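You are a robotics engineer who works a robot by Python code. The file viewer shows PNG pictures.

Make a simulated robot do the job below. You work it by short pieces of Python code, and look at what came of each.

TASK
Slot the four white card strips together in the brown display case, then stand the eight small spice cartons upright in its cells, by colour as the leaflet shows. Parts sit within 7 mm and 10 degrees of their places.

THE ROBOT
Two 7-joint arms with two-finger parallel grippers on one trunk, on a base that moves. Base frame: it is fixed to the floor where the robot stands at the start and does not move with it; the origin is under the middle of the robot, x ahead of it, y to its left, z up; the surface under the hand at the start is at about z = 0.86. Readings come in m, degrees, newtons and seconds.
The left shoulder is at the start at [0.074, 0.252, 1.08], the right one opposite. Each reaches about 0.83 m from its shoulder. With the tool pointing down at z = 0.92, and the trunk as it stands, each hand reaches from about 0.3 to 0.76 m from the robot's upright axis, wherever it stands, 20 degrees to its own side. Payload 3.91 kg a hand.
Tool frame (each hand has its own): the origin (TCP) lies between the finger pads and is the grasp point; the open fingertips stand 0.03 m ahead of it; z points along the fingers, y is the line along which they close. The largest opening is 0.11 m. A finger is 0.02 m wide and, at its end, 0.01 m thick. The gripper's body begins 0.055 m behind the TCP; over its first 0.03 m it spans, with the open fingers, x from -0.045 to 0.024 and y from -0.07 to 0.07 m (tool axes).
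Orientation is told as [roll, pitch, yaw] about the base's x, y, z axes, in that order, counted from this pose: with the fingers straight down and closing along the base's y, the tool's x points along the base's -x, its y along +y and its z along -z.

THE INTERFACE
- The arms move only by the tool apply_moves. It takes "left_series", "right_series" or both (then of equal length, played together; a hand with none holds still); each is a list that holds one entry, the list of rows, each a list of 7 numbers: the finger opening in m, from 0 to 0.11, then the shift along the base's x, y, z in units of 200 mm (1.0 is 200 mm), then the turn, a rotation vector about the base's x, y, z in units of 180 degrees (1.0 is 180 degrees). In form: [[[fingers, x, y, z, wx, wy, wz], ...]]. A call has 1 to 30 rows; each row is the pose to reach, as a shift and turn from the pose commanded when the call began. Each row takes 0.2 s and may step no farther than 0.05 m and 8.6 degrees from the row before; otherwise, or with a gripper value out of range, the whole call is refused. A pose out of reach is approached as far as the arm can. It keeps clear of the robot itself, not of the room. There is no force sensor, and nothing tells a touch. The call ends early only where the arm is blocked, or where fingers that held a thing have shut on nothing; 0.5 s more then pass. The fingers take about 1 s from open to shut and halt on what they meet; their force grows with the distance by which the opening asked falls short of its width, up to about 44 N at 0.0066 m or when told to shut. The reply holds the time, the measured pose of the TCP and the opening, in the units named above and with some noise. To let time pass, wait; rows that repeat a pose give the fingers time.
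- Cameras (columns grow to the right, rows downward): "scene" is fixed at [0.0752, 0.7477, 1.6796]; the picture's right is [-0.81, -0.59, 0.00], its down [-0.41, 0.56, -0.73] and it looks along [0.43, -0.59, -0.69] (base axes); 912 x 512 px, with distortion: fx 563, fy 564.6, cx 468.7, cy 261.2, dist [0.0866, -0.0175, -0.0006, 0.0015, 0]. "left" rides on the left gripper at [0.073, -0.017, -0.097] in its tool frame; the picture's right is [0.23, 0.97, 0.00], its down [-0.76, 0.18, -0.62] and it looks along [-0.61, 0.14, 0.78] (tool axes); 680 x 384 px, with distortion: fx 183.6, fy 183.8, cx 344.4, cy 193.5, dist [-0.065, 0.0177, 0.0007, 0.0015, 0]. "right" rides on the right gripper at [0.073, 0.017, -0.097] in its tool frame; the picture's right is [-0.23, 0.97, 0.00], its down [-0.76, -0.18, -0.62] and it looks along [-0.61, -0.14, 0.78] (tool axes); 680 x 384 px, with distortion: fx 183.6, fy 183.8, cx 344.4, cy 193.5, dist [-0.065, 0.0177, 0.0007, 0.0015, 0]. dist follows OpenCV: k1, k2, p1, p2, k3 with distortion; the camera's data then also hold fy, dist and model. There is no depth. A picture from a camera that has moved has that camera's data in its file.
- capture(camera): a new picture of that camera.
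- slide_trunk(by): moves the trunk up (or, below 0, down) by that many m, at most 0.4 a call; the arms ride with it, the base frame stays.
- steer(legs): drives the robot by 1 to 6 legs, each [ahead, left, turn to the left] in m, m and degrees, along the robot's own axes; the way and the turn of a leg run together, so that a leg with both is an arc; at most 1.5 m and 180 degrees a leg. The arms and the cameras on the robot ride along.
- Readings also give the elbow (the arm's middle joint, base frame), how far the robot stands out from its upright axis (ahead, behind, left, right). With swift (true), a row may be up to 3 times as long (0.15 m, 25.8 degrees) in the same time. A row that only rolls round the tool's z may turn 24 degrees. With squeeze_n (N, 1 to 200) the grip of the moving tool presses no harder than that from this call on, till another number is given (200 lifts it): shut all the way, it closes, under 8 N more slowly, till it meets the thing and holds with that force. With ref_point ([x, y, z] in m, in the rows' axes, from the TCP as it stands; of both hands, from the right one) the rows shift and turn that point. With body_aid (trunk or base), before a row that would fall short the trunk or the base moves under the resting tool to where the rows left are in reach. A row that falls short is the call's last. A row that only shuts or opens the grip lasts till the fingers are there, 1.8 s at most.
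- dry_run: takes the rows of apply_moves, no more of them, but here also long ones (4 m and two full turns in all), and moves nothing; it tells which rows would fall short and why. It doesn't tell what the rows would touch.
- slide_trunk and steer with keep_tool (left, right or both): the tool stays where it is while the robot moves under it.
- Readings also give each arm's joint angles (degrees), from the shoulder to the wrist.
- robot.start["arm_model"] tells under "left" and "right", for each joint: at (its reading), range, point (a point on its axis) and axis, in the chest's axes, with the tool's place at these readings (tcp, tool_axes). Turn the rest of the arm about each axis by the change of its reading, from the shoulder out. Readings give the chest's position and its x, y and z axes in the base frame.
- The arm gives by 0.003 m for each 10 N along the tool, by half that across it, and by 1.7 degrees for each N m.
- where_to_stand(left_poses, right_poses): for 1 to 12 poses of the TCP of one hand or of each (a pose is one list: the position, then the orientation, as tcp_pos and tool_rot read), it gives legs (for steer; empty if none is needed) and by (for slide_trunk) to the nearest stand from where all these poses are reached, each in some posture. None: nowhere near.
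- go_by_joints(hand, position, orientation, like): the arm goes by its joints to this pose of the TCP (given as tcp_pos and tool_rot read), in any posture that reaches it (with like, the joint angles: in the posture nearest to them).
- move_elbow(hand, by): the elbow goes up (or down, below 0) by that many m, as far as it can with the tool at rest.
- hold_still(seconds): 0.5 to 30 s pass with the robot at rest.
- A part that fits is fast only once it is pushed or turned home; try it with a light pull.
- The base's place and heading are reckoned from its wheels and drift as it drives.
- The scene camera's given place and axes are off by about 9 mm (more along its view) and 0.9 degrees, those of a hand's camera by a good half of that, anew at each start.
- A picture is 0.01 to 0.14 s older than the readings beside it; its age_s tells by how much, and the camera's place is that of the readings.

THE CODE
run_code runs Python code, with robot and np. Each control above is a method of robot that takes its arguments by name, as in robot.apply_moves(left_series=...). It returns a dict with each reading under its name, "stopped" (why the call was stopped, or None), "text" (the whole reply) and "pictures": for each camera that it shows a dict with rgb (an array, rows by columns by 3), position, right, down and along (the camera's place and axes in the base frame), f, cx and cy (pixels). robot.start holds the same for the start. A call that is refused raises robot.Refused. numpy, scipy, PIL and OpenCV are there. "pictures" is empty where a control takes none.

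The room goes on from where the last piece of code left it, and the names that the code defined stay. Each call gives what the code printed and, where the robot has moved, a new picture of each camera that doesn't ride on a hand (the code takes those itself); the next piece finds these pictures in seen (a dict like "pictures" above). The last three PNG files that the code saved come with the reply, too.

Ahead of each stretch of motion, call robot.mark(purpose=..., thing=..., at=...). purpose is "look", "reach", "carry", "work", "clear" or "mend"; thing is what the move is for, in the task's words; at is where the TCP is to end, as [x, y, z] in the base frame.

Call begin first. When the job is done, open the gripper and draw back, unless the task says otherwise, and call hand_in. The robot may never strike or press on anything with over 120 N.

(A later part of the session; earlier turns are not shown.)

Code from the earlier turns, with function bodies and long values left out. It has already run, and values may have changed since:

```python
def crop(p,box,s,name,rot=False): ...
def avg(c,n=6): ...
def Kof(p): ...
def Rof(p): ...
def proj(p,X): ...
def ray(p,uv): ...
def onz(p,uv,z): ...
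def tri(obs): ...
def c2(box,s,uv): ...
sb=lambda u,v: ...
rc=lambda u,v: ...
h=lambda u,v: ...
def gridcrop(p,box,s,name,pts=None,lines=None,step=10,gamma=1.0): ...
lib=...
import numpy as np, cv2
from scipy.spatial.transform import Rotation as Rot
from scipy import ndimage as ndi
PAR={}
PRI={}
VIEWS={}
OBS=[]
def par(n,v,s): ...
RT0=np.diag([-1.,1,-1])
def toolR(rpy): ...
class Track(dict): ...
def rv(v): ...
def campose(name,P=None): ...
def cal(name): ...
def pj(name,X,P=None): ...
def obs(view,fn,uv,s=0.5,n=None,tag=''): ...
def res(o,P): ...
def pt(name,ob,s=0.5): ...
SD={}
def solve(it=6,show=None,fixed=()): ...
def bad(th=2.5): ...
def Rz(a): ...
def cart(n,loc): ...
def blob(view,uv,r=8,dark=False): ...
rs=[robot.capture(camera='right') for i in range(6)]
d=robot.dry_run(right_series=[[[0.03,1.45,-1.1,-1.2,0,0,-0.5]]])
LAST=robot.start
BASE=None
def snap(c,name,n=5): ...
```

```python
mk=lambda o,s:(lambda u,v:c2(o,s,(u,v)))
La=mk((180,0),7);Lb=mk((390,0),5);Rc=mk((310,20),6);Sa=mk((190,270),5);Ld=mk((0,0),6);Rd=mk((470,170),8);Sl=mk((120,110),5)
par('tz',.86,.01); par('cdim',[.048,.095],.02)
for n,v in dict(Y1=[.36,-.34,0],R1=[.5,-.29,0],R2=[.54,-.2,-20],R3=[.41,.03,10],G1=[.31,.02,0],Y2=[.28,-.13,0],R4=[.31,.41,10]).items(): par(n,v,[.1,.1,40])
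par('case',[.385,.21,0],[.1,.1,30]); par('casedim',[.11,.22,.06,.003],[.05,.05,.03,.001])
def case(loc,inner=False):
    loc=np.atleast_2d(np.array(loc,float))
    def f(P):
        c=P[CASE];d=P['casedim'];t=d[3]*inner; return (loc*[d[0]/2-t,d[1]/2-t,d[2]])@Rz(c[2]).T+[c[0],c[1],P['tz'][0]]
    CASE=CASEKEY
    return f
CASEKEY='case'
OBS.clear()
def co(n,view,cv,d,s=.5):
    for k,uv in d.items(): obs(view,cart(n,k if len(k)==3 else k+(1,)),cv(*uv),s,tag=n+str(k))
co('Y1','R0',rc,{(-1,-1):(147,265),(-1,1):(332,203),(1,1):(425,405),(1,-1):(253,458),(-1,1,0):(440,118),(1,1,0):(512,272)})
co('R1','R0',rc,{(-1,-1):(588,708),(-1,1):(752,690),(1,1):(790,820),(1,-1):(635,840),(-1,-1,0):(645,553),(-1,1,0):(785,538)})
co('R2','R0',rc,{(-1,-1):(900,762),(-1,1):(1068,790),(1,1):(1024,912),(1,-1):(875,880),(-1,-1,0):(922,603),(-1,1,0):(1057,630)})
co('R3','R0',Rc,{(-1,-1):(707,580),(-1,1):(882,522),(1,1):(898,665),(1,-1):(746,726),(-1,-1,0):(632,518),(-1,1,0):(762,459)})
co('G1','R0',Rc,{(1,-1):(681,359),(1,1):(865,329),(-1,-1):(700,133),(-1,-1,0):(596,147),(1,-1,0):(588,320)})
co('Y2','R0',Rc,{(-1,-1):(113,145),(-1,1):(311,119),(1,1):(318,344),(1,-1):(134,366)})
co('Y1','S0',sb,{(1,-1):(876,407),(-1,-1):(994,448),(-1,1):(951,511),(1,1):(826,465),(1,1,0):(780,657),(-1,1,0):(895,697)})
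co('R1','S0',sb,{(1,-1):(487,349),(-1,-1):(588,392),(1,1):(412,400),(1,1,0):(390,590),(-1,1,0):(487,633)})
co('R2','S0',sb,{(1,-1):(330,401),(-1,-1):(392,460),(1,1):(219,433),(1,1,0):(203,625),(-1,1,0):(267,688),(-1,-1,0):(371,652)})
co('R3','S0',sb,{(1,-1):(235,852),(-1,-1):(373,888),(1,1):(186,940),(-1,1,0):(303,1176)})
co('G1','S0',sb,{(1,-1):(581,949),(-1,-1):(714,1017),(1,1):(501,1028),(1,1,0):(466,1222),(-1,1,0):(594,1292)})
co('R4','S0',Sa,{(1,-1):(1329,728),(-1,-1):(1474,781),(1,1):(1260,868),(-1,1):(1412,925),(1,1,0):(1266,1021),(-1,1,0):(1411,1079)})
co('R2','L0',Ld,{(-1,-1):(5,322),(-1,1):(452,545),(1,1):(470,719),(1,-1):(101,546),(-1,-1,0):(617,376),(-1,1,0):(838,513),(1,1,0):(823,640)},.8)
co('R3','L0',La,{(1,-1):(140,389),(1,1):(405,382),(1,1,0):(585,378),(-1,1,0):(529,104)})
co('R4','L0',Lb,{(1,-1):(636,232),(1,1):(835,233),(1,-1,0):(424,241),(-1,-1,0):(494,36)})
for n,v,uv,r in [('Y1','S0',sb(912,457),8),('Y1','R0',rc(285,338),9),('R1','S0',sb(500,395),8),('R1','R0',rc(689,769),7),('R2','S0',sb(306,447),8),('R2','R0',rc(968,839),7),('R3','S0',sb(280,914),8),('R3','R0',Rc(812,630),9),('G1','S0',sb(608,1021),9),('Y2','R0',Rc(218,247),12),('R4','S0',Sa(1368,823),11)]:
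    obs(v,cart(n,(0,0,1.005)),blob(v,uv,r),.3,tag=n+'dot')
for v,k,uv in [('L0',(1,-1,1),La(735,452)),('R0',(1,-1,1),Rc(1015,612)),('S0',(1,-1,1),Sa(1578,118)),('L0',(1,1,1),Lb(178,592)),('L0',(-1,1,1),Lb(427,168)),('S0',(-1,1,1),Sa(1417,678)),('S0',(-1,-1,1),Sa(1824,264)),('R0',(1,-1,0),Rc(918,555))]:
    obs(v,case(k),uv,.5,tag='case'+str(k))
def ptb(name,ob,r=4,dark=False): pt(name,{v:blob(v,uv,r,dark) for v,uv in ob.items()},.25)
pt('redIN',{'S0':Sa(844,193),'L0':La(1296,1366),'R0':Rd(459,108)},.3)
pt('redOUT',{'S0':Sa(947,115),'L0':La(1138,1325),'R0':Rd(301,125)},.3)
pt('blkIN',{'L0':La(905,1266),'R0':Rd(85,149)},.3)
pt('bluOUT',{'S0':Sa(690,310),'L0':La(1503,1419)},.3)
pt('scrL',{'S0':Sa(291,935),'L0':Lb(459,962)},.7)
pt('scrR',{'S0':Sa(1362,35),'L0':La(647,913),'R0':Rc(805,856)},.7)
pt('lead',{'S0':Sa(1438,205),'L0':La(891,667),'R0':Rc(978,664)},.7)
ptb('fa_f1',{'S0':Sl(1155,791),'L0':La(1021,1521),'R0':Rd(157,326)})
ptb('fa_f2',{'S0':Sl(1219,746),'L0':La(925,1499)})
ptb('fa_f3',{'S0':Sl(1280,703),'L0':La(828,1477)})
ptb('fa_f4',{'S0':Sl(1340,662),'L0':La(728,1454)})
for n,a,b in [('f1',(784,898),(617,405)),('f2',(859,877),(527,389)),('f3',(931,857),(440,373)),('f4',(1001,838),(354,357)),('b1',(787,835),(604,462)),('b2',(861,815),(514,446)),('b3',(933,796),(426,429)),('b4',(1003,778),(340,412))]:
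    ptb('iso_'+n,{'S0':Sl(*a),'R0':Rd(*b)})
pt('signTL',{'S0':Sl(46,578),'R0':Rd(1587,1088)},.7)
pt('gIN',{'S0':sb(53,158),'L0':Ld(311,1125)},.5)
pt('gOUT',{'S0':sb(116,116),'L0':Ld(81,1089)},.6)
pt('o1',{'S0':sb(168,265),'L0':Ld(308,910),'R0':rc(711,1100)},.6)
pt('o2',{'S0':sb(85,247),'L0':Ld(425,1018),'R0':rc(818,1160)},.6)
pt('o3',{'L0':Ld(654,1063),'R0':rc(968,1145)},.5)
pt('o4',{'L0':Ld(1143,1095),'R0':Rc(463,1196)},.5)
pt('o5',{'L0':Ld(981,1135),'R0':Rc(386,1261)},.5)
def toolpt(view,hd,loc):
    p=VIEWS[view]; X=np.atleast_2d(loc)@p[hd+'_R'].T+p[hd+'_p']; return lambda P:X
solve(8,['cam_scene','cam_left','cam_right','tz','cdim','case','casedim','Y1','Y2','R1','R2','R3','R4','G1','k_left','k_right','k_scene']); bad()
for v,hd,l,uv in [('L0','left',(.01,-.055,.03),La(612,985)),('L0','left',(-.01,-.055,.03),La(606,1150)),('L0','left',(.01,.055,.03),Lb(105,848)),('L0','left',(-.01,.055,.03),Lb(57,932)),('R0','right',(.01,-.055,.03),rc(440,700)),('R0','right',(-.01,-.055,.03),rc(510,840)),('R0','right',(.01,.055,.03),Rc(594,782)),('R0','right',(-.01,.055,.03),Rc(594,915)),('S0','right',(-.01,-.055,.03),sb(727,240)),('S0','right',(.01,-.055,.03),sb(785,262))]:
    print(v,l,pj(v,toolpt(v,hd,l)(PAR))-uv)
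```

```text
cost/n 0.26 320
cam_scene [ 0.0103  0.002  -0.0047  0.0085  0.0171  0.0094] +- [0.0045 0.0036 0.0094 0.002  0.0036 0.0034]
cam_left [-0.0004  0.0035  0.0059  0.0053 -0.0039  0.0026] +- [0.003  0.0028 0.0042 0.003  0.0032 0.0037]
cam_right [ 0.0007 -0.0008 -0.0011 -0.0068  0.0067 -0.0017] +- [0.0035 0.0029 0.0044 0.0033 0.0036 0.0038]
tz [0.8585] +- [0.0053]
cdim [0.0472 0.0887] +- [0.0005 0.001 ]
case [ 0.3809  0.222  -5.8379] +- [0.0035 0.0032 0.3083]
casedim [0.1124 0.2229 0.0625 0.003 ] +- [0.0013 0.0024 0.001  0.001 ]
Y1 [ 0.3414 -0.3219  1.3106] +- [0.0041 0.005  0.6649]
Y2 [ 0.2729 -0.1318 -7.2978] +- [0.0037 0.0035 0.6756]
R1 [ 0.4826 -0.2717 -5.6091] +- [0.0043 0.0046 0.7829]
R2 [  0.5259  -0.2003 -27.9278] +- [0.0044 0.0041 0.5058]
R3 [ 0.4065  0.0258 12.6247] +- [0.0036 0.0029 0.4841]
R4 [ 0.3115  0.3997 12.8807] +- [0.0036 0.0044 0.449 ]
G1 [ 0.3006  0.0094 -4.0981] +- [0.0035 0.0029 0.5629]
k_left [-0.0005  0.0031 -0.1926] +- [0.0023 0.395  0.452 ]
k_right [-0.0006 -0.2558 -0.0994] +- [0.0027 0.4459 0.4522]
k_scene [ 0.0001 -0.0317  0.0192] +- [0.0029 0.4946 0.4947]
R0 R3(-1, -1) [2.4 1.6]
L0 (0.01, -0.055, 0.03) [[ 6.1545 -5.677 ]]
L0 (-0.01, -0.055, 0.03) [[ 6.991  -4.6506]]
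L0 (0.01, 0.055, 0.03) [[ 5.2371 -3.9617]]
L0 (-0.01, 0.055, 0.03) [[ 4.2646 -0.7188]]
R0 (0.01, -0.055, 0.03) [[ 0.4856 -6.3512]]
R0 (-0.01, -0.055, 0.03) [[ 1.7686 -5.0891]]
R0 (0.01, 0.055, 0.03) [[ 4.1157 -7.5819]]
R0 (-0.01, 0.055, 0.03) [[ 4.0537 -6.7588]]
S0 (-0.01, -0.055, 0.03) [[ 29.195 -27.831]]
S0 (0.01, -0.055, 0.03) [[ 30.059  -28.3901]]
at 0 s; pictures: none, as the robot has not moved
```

```python
OBS[:]=[o for o in OBS if not(o['view']=='R0' and o['tag']=='R3(-1, -1)')]
par('sdim',[.003,.104,.214,.058,.002],[.001,.02,.02,.02,.003]) # thickness, short len, long len, top height, bottom height
for n,x in dict(A=.42,B=.48,C=.54,L=.6).items(): par('s'+n,[x,-.37,0],[.1,.1,20])
def strip(n,loc,long=None):
    loc=np.atleast_2d(np.array(loc,float)); lg=n.startswith('sL')
    def f(P):
        c=P[n];d=P['sdim']; return (loc*[d[0]/2,d[2 if lg else 1]/2,d[3]-d[4]])@Rz(c[2]).T+[c[0],c[1],P['tz'][0]+d[4]]
    return f
for n,v,k,uv in [('sA','S0',(0,-1,1),sb(815,341)),('sA','S0',(0,1,1),sb(685,452)),('sA','S0',(0,1,0),sb(667,568)),('sA','R0',(0,-1,1),rc(158,616)),('sA','R0',(0,1,1),rc(500,567)),('sA','R0',(0,1,0),rc(538,483)),
  ('sB','S0',(0,-1,1),sb(670,283)),('sB','R0',(0,-1,1),rc(258,795)),('sB','R0',(0,1,1),rc(568,755)),
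  ('sC','S0',(0,-1,1),sb(531,227)),('sC','S0',(0,1,1),sb(397,333)),('sC','R0',(0,1,1),rc(620,912)),
  ('sL','S0',(0,-1,1),sb(470,124)),('sL','R0',(0,1,1),rc(826,1037)),('sL','R0',(0,1,0),rc(840,920)),('sL','L0',(0,1,1),Ld(385,842)),('sL','L0',(0,1,0),Ld(605,783)),
  ('sL','R0',(0,.5,1),rc(692,1048)),('sL','R0',(0,0,1),rc(543,1057)),('sL','S0',(0,.5,1),sb(258,277)),('sL','S0',(0,-.5,1),sb(408,168))]:
    obs(v,strip(n,k),uv,.7,tag=n+str(k))
solve(6,['sdim','sA','sB','sC','sL']); bad()
def boxlines(f,v,n=8):
    L=[]
    for a in (-1,1):
        for b in (-1,1):
            L+= [np.linspace((a,b,0),(a,b,1),n),np.linspace((a,-1,(b+1)/2),(a,1,(b+1)/2),n),np.linspace((-1,a,(b+1)/2),(1,a,(b+1)/2),n)]
    return [pj(v,f(l)) for l in L]
def fingerlines(v,hd):
    p=VIEWS[v];o=[]
    for s in (-1,1):
        o+=boxlines(lambda l:(l*[.01,.005,.04]+[0,s*(p[hd+'_w']/2+.005),-.01])@p[hd+'_R'].T+p[hd+'_p'],v)
    return o
def alllines(v,names):
    o=[]
    for n in names:
        if n.startswith('case'): o+=boxlines(lambda l:case(l)(PAR),v)
        elif n[0]=='s': o+=boxlines(lambda l:strip(n,l)(PAR),v)
        else: o+=boxlines(lambda l:cart(n,l)(PAR),v)
    return o
gridcrop(VIEWS['S0'],(450,90,690,260),7,'a.png',lines=fingerlines('S0','right')+fingerlines('S0','left')+alllines('S0',['sA','sB','sC','sL']))
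gridcrop(VIEWS['R0'],(210,120,480,270),6,'b.png',lines=fingerlines('R0','right')+alllines('R0',['sA','sB','sC','sL']))
print(onz(cal('R0'),[rc(505,1190),rc(605,1187)],PAR['tz'][0]))
for k in PAR:
    if k.startswith('p_'): print(k,PAR[k])
```

```text
cost/n 0.24 360
sdim [0.003  0.1021 0.2123 0.0616 0.0069] +- [0.001  0.0018 0.0035 0.0013 0.0014]
sA [ 0.4179 -0.3641 -4.713 ] +- [0.0044 0.0055 0.9169]
sB [ 0.4834 -0.3692 -4.6769] +- [0.0047 0.0057 1.398 ]
sC [ 0.549  -0.3763 -3.8944] +- [0.0051 0.0059 1.3955]
sL [ 0.6137 -0.3814 -4.4418] +- [0.0054 0.0059 0.6778]
[[ 0.7546 -0.48    0.8588]
 [ 0.7626 -0.4327  0.8588]]
p_redIN [0.6319 0.2834 0.9059]
p_redOUT [0.6276 0.2316 0.9057]
p_blkIN [0.6211 0.1594 0.9066]
p_bluOUT [0.6377 0.3554 0.9061]
p_scrL [0.586  0.5784 0.8686]
p_scrR [0.5468 0.0722 0.8658]
p_lead [0.4696 0.1317 0.8657]
p_fa_f1 [0.7215 0.2105 0.9033]
p_fa_f2 [0.7188 0.1767 0.9034]
p_fa_f3 [0.7161 0.1428 0.9034]
p_fa_f4 [0.7133 0.109  0.9034]
p_iso_f1 [0.7565 0.3564 0.9438]
p_iso_f2 [0.7497 0.3293 0.936 ]
p_iso_f3 [0.743  0.3024 0.9283]
p_iso_f4 [0.7363 0.2756 0.9201]
p_iso_b1 [0.7649 0.3427 0.9606]
p_iso_b2 [0.7582 0.3158 0.9527]
p_iso_b3 [0.7515 0.2888 0.9449]
p_iso_b4 [0.7447 0.2621 0.9369]
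p_signTL [0.8707 0.485  1.1231]
p_gIN [ 0.7006 -0.2962  0.9631]
p_gOUT [ 0.7001 -0.3426  0.9604]
p_o1 [ 0.6664 -0.338   0.9043]
p_o2 [ 0.6834 -0.2973  0.9276]
p_o3 [ 0.6875 -0.2392  0.9274]
p_o4 [ 0.6843 -0.0957  0.9047]
p_o5 [ 0.695  -0.1389  0.9284]
at 0 s; pictures: a.png, b.png
```

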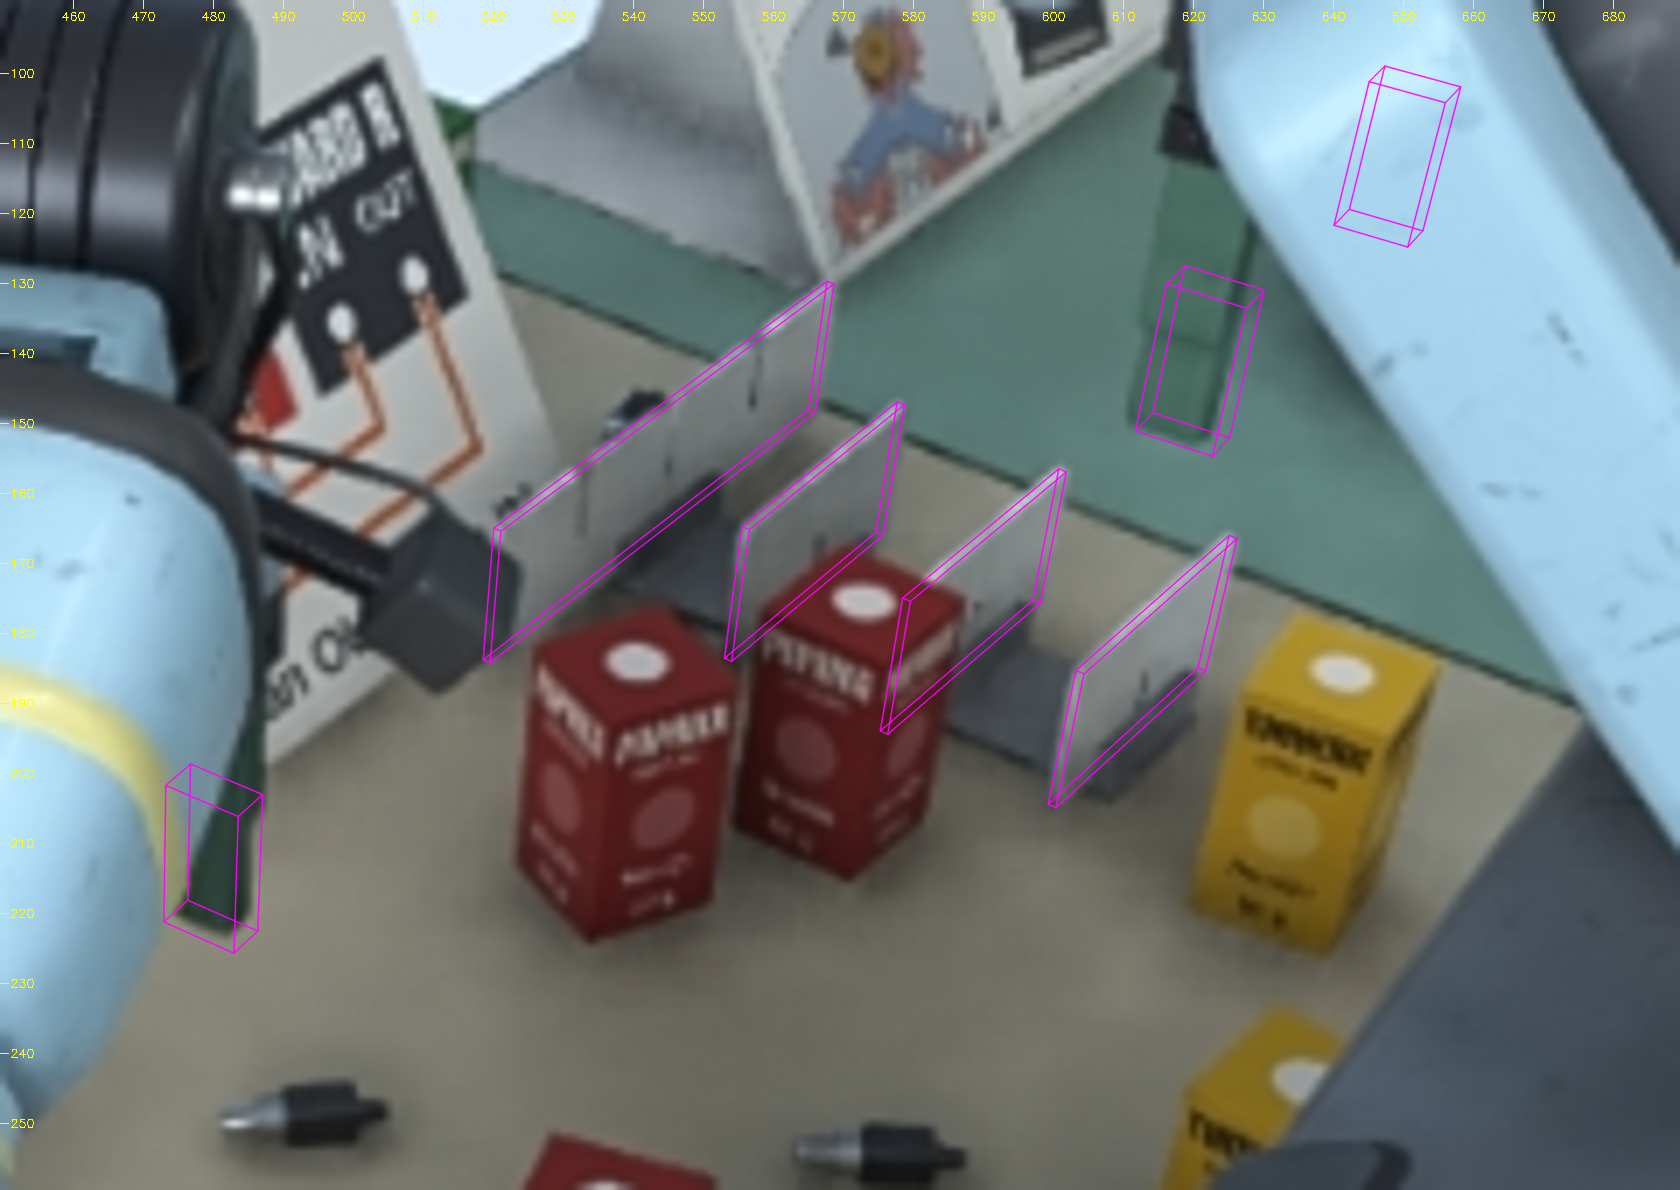

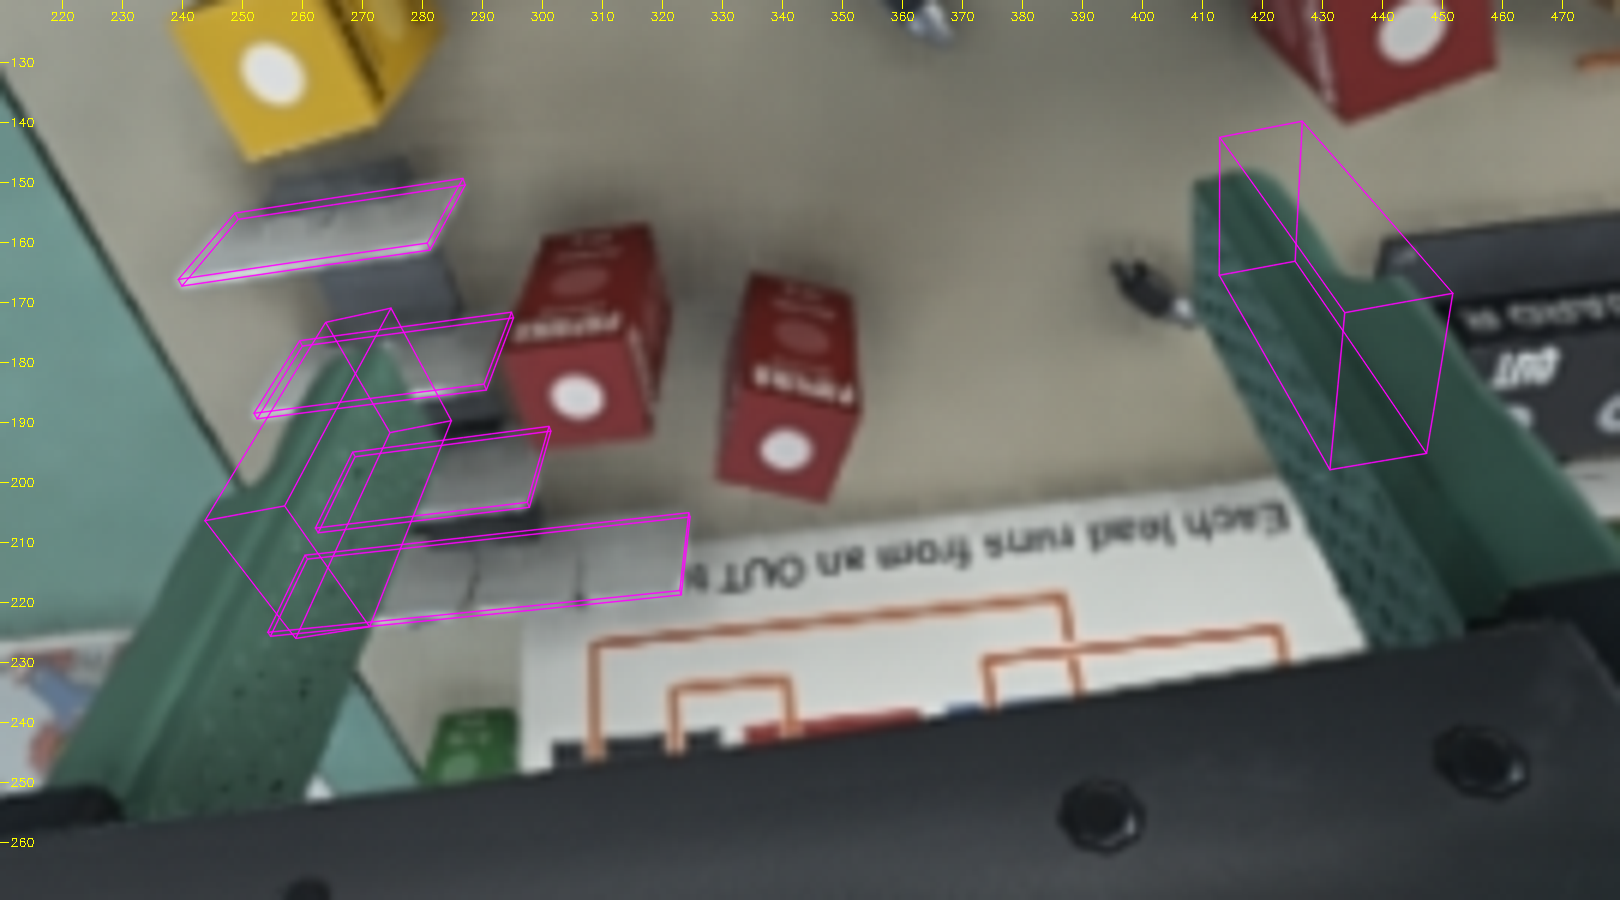

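```python
par('fing',[.0095,.03,0.0],[.001,.002,.001])
def fpt(view,hd,sx,sy,out=0):
    p=VIEWS[view]
    return lambda P:(np.array([[sx*P['fing'][0],sy*(p[hd+'_w']/2+P['fing'][2]+out),P['fing'][1]]])@p[hd+'_R'].T+p[hd+'_p'])
Sb=mk((450,90),7)
for v,hd,sx,sy,out,uv in [('L0','left',1,-1,0,La(612,985)),('L0','left',-1,-1,0,La(606,1150)),('L0','left',1,1,0,Lb(105,840)),('L0','left',-1,1,0,Lb(55,938)),('R0','right',1,-1,0,rc(440,697)),('R0','right',-1,-1,0,rc(512,843)),('R0','right',1,1,0,Rc(594,782)),('R0','right',-1,1,0,Rc(594,915)),
   ('S0','right',-1,1,.009,Sb(1128,422)),('S0','right',1,1,.009,Sb(1197,446)),('S0','left',1,-1,0,Sb(233,937))]:
    obs(v,fpt(v,hd,sx,sy,out),uv,1.2,tag='fing')
solve(6,['fing','cam_scene','cam_left','cam_right','tz','cdim','case','casedim','sdim','sL']); bad(1.2)
par('G2',[.782,-.46,-9],[.1,.1,30])
co('G2','R0',rc,{(-1,-1,0):(505,1190),(-1,1,0):(605,1185)},.7)
CMD={'left':[np.array([.4635,.1987,1.1238]),Rot.identity()],'right':[np.array([.3338,-.1501,1.186]),Rot.identity()]}
def RR(a):
    if isinstance(a,Rot): return a
    return Rot.from_euler('z',a,degrees=True) if np.isscalar(a) else Rot.from_euler('xyz',a,degrees=True)
def row(hd,w,p,R):
    p0,R0_=CMD[hd]; return [float(w)]+[float(x) for x in (np.array(p)-p0)/.2]+[float(x) for x in (RR(R)*R0_.inv()).as_rotvec()/np.pi]
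def dry(**k):
    return robot.dry_run(**{hd+'_series':[[row(hd,.03,p,R) for p,R in w]] for hd,w in k.items()})['text']
LP=([.34,.47,1.07],-80)
for yaw in (85,-95):
    w=[([.614,-.381,1.02],yaw),([.614,-.381,.925],yaw),([.614,-.381,1.05],yaw),([.48,0,1.05],yaw),([.381,.222,1.05],yaw),([.381,.222,.925],yaw)]
    print(yaw,dry(right=w,left=[LP]*len(w)))
for tgt in ([.386,.277],[.381,.222],[.375,.167]):
    w=[([.55,-.38,1.02],85),([.55,-.38,.925],85),([.55,-.38,1.05],85),([.48,0,1.05],40),(tgt+[1.05],-6),(tgt+[.925],-6)]
    print(tgt,dry(right=w,left=[LP]*len(w)))
print(dry(right=[([.78,-.46,1.05],80),([.78,-.46,.955],80)]))
print(dry(right=[([.78,-.46,1.05],-9),([.78,-.46,.955],-9)]))
print(robot.where_to_stand(right_poses=[[.78,-.46,1.05,0,0,80],[.78,-.46,.955,0,0,80]])['text'])
```

```text
cost/n 0.25 382
fing [0.0099 0.0293 0.0004] +- [0.0004 0.0017 0.0005]
cam_scene [ 0.0086  0.0045 -0.0106  0.0076  0.0196  0.0113] +- [0.0025 0.0022 0.004  0.0019 0.0026 0.002 ]
cam_left [ 0.0042  0.0015  0.0039  0.0055 -0.0059  0.005 ] +- [0.0008 0.0013 0.0018 0.0029 0.0024 0.0022]
cam_right [ 0.0029 -0.0051 -0.0056 -0.0073  0.0052  0.0008] +- [0.0008 0.0013 0.002  0.0031 0.0027 0.0023]
tz [0.8582] +- [0.0023]
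cdim [0.0473 0.0889] +- [0.0002 0.0005]
case [ 0.3772  0.2262 -6.0246] +- [0.0009 0.0008 0.218 ]
casedim [0.1126 0.2233 0.0626 0.003 ] +- [0.0008 0.001  0.0008 0.001 ]
sdim [0.003  0.1024 0.2129 0.0617 0.0068] +- [0.001  0.0016 0.0028 0.0011 0.0014]
sL [ 0.6087 -0.3797 -4.6243] +- [0.0022 0.0025 0.6418]
R0 Y1(-1, 1) [-0.9  1. ]
R0 Y1(1, 1, 0) [0.4 1.2]
R0 R2(-1, -1) [ 1.2 -0.3]
R0 Y2(1, -1) [ 0.7 -0.6]
S0 R2(-1, -1) [0.6 0.8]
S0 R2(1, 1, 0) [-0.2 -0.8]
S0 case(1, -1, 1) [-0.4 -1. ]
85 left hand would fall short: row 1, 2, 3, 4, 5, 6 (row 1: joint 6, 7 at its end (1 is at the shoulder); short by 0.131 m and 35.0 degrees; another posture of the arm reaches the last pose; with body_aid the robot looks for a place from which the rows are in reach)
right hand would fall short: row 5, 6 (row 5: the arm would meet the robot's body; short by 0.097 m and 0.0 degrees; no clear posture reaches the last pose from here; it does with the base 0.071 m ahead and 0.071 to the left; it does with the tool turned by [30.0, -3.0, 0.0] degrees about the base axes; with body_aid the robot looks for a place from which the rows are in reach)
-95 left hand would fall short: row 1, 2, 3, 4, 5, 6 (row 1: joint 6, 7 at its end (1 is at the shoulder); short by 0.131 m and 34.0 degrees; another posture of the arm reaches the last pose; with body_aid the robot looks for a place from which the rows are in reach)
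right hand would fall short: row 5, 6 (row 5: the arm would meet the robot's body; short by 0.095 m and 0.0 degrees; no clear posture reaches the last pose from here; it does with the base 0.071 m ahead and 0.071 to the left; it does with the tool turned by [30.0, -3.0, 0.0] degrees about the base axes; with body_aid the robot looks for a place from which the rows are in reach)
[0.386, 0.277] left hand would fall short: row 1, 2, 3, 4, 5, 6 (row 1: joint 6, 7 at its end (1 is at the shoulder); short by 0.131 m and 35.0 degrees; another posture of the arm reaches the last pose; with body_aid the robot looks for a place from which the rows are in reach)
right hand would fall short: row 5, 6 (row 5: the arm would meet the robot's body; short by 0.154 m and 24.0 degrees; no clear posture reaches the last pose from here; it does with the base 0.0 m ahead and 0.1 to the left and the trunk moved by 0.15; with body_aid the robot looks for a place from which the rows are in reach)
[0.381, 0.222] left hand would fall short: row 1, 2, 3, 4, 5, 6 (row 1: joint 6, 7 at its end (1 is at the shoulder); short by 0.131 m and 35.0 degrees; another posture of the arm reaches the last pose; with body_aid the robot looks for a place from which the rows are in reach)
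right hand would fall short: row 5, 6 (row 5: the arm would meet the robot's body; short by 0.095 m and 18.0 degrees; no clear posture reaches the last pose from here; it does with the base 0.071 m ahead and 0.071 to the left; it does with the tool turned by [30.0, -3.0, 0.0] degrees about the base axes; with body_aid the robot looks for a place from which the rows are in reach)
[0.375, 0.167] left hand would fall short: row 1, 2, 3, 4, 5, 6 (row 1: joint 6, 7 at its end (1 is at the shoulder); short by 0.131 m and 35.0 degrees; another posture of the arm reaches the last pose; with body_aid the robot looks for a place from which the rows are in reach)
right hand would fall short: row 5, 6 (row 5: the arm would meet the robot's body; short by 0.033 m and 8.0 degrees; another posture of the arm reaches the last pose; with body_aid the robot looks for a place from which the rows are in reach)
right hand would fall short: row 1, 2 (row 1: the arm is stretched; short by 0.134 m and 19.0 degrees; no clear posture reaches the last pose from here; it does with the base 0.2 m ahead and 0.0 to the left; with body_aid the robot looks for a place from which the rows are in reach)
right hand would fall short: row 1, 2 (row 1: the arm is stretched; short by 0.135 m and 3.0 degrees; no clear posture reaches the last pose from here; it does with the base 0.2 m ahead and 0.0 to the left; with body_aid the robot looks for a place from which the rows are in reach)
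legs: [[0.0, -0.15, 0.0], [0.0, 0.0, 60.0]]
by: 0.1
at 0 s; pictures: scene
```

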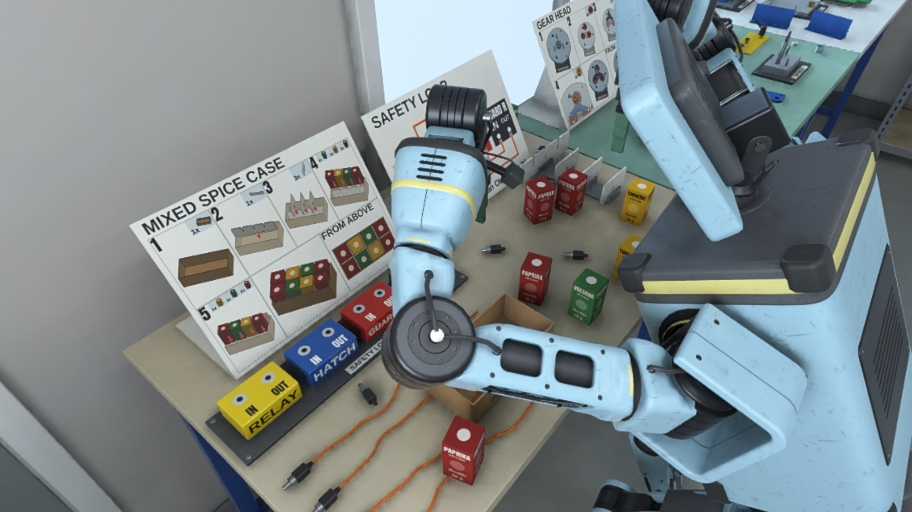

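```python
import time
solve(4,['G2','Y1','Y2','R1','R2','R3','R4','G1','sA','sB','sC','sL'])
tz=PAR['tz'][0]
print('table front edge',onz(cal('R0'),[h(324,98),h(620,33),h(830,-3)],tz),onz(cal('L0'),[Lb(1390,95)],tz))
print('far corner',onz(cal('S0'),[h(246,707)],tz))
print('gear sign base',onz(cal('R0'),[h(290,466),h(460,449)],tz),onz(cal('S0'),[Sb(830,285)],tz))
# safety sign plane
Q=np.array([PAR[k] for k in ['p_gIN','p_gOUT','p_o1','p_o2','p_o3','p_o4','p_o5']]);c0=Q.mean(0);nn=np.linalg.svd(Q-c0)[2][2]
def onpl(p,uv,c0,nn):
    d=ray(p,uv); t=((c0-p['position'])@nn)/(d@nn); return p['position']+d*t[:,None]
print('sign',onpl(cal('S0'),[h(983,99),h(723,234),Sb(560,445)],c0,nn),onpl(cal('R0'),[rc(615,1070),rc(612,1260)],c0,nn))
ps=lambda x,y,z,a:[x,y,z,0,0,a]
A=[ps(.609,-.38,.93,85),ps(.609,-.38,1.05,85),ps(.413,-.362,.93,85),ps(.377,.226,.93,84),ps(.377,.226,1.03,84),ps(.383,.281,.93,-6),ps(.383,.281,1.03,-6)]
for nm,ex in [('strips',[]),('+G2',[ps(.778,-.46,.96,80),ps(.778,-.46,1.07,80)]),('+Y1',[ps(.337,-.32,.96,0),ps(.337,-.32,1.07,0)]),('+Y1Y2',[ps(.337,-.32,.96,0),ps(.269,-.128,.96,-7),ps(.269,-.128,1.07,-7)])]:
    t=time.time(); print(nm,robot.where_to_stand(right_poses=A+ex)['text'],time.time()-t)
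```

```text
cost/n 0.25 386
G2 [ 0.7763 -0.4585 -8.7205] +- [0.0041 0.0044 6.522 ]
Y1 [ 0.3357 -0.3188  1.1441] +- [0.0013 0.0014 0.6202]
Y2 [ 0.2677 -0.1281 -7.4648] +- [0.001  0.0008 0.6395]
R1 [ 0.4775 -0.269  -5.7643] +- [0.0014 0.0013 0.7475]
R2 [  0.5211  -0.1974 -28.1028] +- [0.0014 0.0011 0.4575]
R3 [ 0.4022  0.0295 12.5332] +- [0.0009 0.0006 0.4328]
R4 [ 0.3082  0.4045 12.6823] +- [0.0012 0.0012 0.3961]
G1 [ 0.2959  0.0133 -4.2734] +- [0.0008 0.0007 0.5232]
sA [ 0.4123 -0.3619 -4.8884] +- [0.0017 0.0022 0.8898]
sB [ 0.478  -0.3671 -4.8729] +- [0.0021 0.0024 1.3817]
sC [ 0.5438 -0.3744 -4.0907] +- [0.0023 0.0027 1.3784]
sL [ 0.6087 -0.3797 -4.6246] +- [0.0022 0.0025 0.6418]
table front edge [[ 0.1685 -0.4624  0.8582]
 [ 0.1934 -0.1747  0.8582]
 [ 0.211   0.0021  0.8582]] [[0.2601 0.6264 0.8582]]
far corner [[0.93   0.5745 0.8582]]
gear sign base [[ 0.6043 -0.9987  0.8582]
 [ 0.6349 -0.6322  0.8582]] [[ 0.6425 -0.5838  0.8582]]
sign [[ 0.7812 -0.3816  1.1234]
 [ 0.8134  0.0385  1.1249]
 [ 0.6502 -0.3777  0.8877]] [[ 0.6512 -0.3759  0.8893]
 [ 0.6871 -0.3787  0.9541]]
strips legs: [[0.075, 0.075, 0.0], [0.0, 0.0, 15.0]]
by: 0.0 0.33031296730041504
+G2 legs: None
by: None 0.3002910614013672
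+Y1 legs: [[0.075, 0.15, 0.0], [0.0, 0.0, 15.0]]
by: 0.0 0.38439202308654785
+Y1Y2 legs: None
by: None 0.31343889236450195
at 0 s; pictures: scene
```

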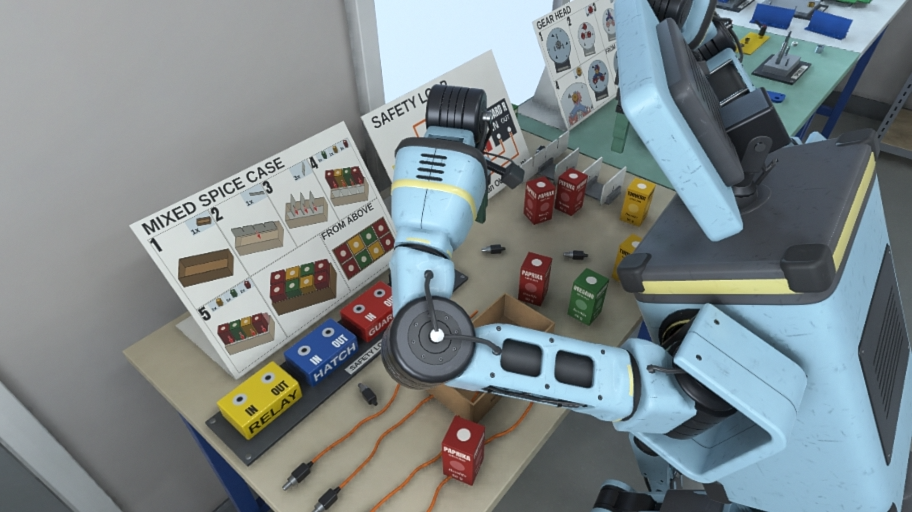

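```python
def virt(st,w):
    o=[]
    for p,R in w:
        o.append((Rz(-st[2])@(np.array(p,float)-[st[0],st[1],0]),RR(-st[2])*RR(R)))
    return o
import re
def short(t):
    if t.startswith('every'): return 'ok'
    m=re.search(r'\(row (\d+): ([^;]*); short by ([\d.]+) m and ([\d.]+)',t); 
    return f'r{m[1]} {m[2][:28]} {m[3]}/{m[4]}' if m else t
T={'L':[([.609,-.38,1.03],85),([.609,-.38,.93],85),([.609,-.38,1.05],85),([.5,-.05,1.05],85),([.377,.226,1.04],84),([.377,.226,.93],84)],
 'A':[([.412,-.362,1.04],85),([.412,-.362,.93],85),([.412,-.362,1.05],85),([.48,-.05,1.05],40),([.383,.281,1.03],-6),([.383,.281,.93],-6)],
 'Y1':[([.336,-.319,1.08],91),([.336,-.319,.955],91),([.336,-.319,1.08],91),([.46,-.05,1.08],85),([.407,.25,1.08],84),([.407,.25,.96],84)],
 'Y2':[([.268,-.128,1.08],83),([.268,-.128,.955],83)],
 'Y2b':[([.268,-.128,1.08],-7),([.268,-.128,.955],-7)]}
for st in [(0,0,0),(0,0,25),(0,0,35),(0.05,0.1,15),(0.03,0.1,20),(0.03,0.15,15),(0,0.15,15),(0,.1,20),(0.05,0.2,5),(0.03,0.2,10),(-.03,.15,20),(0,.2,15),(-.05,.1,25)]:
    print(st,{k:short(dry(right=virt(st,w))) for k,w in T.items()})
```

```text
(0, 0, 0) {'L': 'r5 the arm would meet the other 0.144/0.0', 'A': 'r5 the arm would meet the other 0.198/27.0', 'Y1': 'r5 the arm would meet the other 0.148/0.0', 'Y2': 'r1 the arm would meet the robot 0.091/60.0', 'Y2b': 'r1 the arm would meet the robot 0.125/7.0'}
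(0, 0, 25) {'L': 'r1 joint 1, 6 at its end (1 is  0.18/23.0', 'A': 'r1 joint 1, 6 at its end (1 is  0.183/27.0', 'Y1': 'r1 joint 1, 6 at its end (1 is  0.137/27.0', 'Y2': 'r1 the arm would meet the robot 0.102/30.0', 'Y2b': 'r1 joint 4 at its end (1 is at  0.037/6.0'}
(0, 0, 35) {'L': 'r1 joint 1, 6 at its end (1 is  0.334/31.0', 'A': 'r1 joint 1, 6 at its end (1 is  0.253/28.0', 'Y1': 'r1 joint 1, 6 at its end (1 is  0.192/27.0', 'Y2': 'r1 the arm would meet the robot 0.141/28.0', 'Y2b': 'r1 joint 4 at its end (1 is at  0.071/12.0'}
(0.05, 0.1, 15) {'L': 'ok', 'A': 'r1 joint 1, 6 at its end (1 is  0.222/36.0', 'Y1': 'r1 joint 1, 6 at its end (1 is  0.191/38.0', 'Y2': 'r1 the arm would meet the robot 0.149/41.0', 'Y2b': 'r1 the arm would meet the robot 0.088/7.0'}
(0.03, 0.1, 20) {'L': 'r1 joint 1, 6 at its end (1 is  0.275/34.0', 'A': 'r1 joint 1, 6 at its end (1 is  0.26/36.0', 'Y1': 'r1 joint 1, 6 at its end (1 is  0.222/39.0', 'Y2': 'r1 the arm would meet the robot 0.157/39.0', 'Y2b': 'r1 joint 4 at its end (1 is at  0.078/7.0'}
(0.03, 0.15, 15) {'L': 'r1 joint 1, 6 at its end (1 is  0.234/30.0', 'A': 'r1 joint 1, 6 at its end (1 is  0.276/40.0', 'Y1': 'r1 joint 1, 6 at its end (1 is  0.246/43.0', 'Y2': 'r1 the arm would meet the robot 0.162/40.0', 'Y2b': 'r1 joint 4 at its end (1 is at  0.072/6.0'}
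(0, 0.15, 15) {'L': 'ok', 'A': 'r1 joint 1, 6 at its end (1 is  0.277/40.0', 'Y1': 'r1 joint 1, 6 at its end (1 is  0.244/43.0', 'Y2': 'r1 joint 4, 6 at its end (1 is  0.045/11.0', 'Y2b': 'r1 joint 4, 6 at its end (1 is  0.044/4.0'}
(0, 0.1, 20) {'L': 'r1 joint 1, 6 at its end (1 is  0.257/31.0', 'A': 'r1 joint 1, 6 at its end (1 is  0.261/36.0', 'Y1': 'r1 joint 1, 6 at its end (1 is  0.222/39.0', 'Y2': 'r1 the arm would meet the robot 0.139/36.0', 'Y2b': 'r1 joint 4 at its end (1 is at  0.059/6.0'}
(0.05, 0.2, 5) {'L': 'ok', 'A': 'r1 joint 1, 6 at its end (1 is  0.245/42.0', 'Y1': 'r1 joint 1, 6 at its end (1 is  0.234/48.0', 'Y2': 'r1 joint 4, 6 at its end (1 is  0.042/12.0', 'Y2b': 'r1 joint 4, 6 at its end (1 is  0.041/2.0'}
(0.03, 0.2, 10) {'L': 'ok', 'A': 'r1 joint 1, 6 at its end (1 is  0.293/45.0', 'Y1': 'r1 joint 1, 6 at its end (1 is  0.267/48.0', 'Y2': 'r1 the arm would meet the robot 0.06/15.0', 'Y2b': 'r1 joint 1, 4, 6 at its end (1  0.053/3.0'}
(-0.03, 0.15, 20) {'L': 'r1 joint 1, 6 at its end (1 is  0.335/36.0', 'A': 'r1 joint 1, 6 at its end (1 is  0.319/40.0', 'Y1': 'r1 joint 1, 6 at its end (1 is  0.278/44.0', 'Y2': 'r1 the arm would meet the robot 0.054/12.0', 'Y2b': 'r1 joint 1, 4, 6 at its end (1  0.048/5.0'}
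(0, 0.2, 15) {'L': 'r1 joint 1, 6 at its end (1 is  0.324/38.0', 'A': 'r1 joint 1, 6 at its end (1 is  0.334/44.0', 'Y1': 'r1 joint 1, 6 at its end (1 is  0.297/48.0', 'Y2': 'r1 joint 1, 6 at its end (1 is  0.082/18.0', 'Y2b': 'r1 joint 1, 6 at its end (1 is  0.082/6.0'}
(-0.05, 0.1, 25) {'L': 'r1 joint 1, 6 at its end (1 is  0.353/36.0', 'A': 'r1 joint 1, 6 at its end (1 is  0.305/37.0', 'Y1': 'r1 joint 1, 6 at its end (1 is  0.256/39.0', 'Y2': 'r1 joint 4, 6 at its end (1 is  0.038/8.0', 'Y2b': 'r1 joint 4, 6 at its end (1 is  0.04/5.0'}
at 0 s; pictures: scene
```

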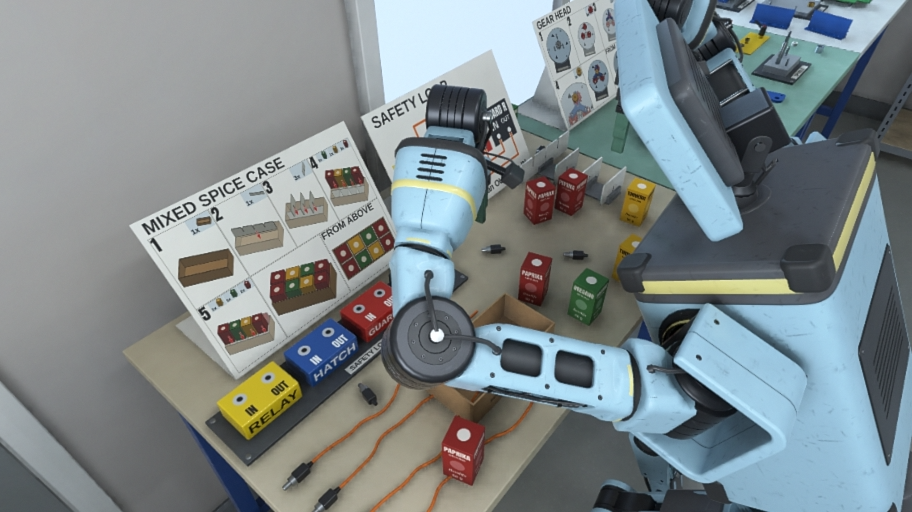

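```python
robot.mark(purpose='reach',thing='long white card strip',at=[.609,-.38,.93])
LAST=robot.slide_trunk(by=0.15); print(LAST['text'])
snap('scene','S1');snap('left','L1');snap('right','R1v')
for v in ['L1','R1v']: print(VIEWS[v]['position'],VIEWS[v]['spread'])
crop(VIEWS['L1'],(0,0,680,384),2,'a.png');crop(VIEWS['R1v'],(0,0,680,384),2,'b.png')
```

```text
time_s: 2.5
left_tcp_pos: [0.4657, 0.1986, 1.2721]
left_tool_rot: [0.1, 0.0, -0.1]
left_width: 0.1098
left_joint angles: [118.2, 35.1, -73.7, 89.2, -76.2, 115.1, -120.9]
left_elbow: [0.2965, 0.4222, 1.3251]
right_tcp_pos: [0.3358, -0.1497, 1.3346]
right_tool_rot: [0.2, 0.2, -0.1]
right_width: 0.1103
right_joint angles: [129.2, 34.4, -70.0, 105.6, 123.9, -115.1, 83.2]
right_elbow: [0.2789, -0.4176, 1.3831]
trunk travel left (down, up): [-0.494, 0.021]
robot x, y, heading: [-0.0007, -0.0052, 0.1]
stands out: [0.516, 0.28, 0.495, 0.488]
chest position: [0.0034, 0.0012, 1.2437]
chest axes: [[0.9762, 0.0, -0.2167], [0.0, 1.0, -0.0001], [0.2167, 0.0001, 0.9762]]
[0.3919 0.1812 1.3695] [0. 0. 0.]
[ 0.2625 -0.1328  1.4312] [0. 0. 0.]
at 2 s; pictures: scene, a.png, b.png
```

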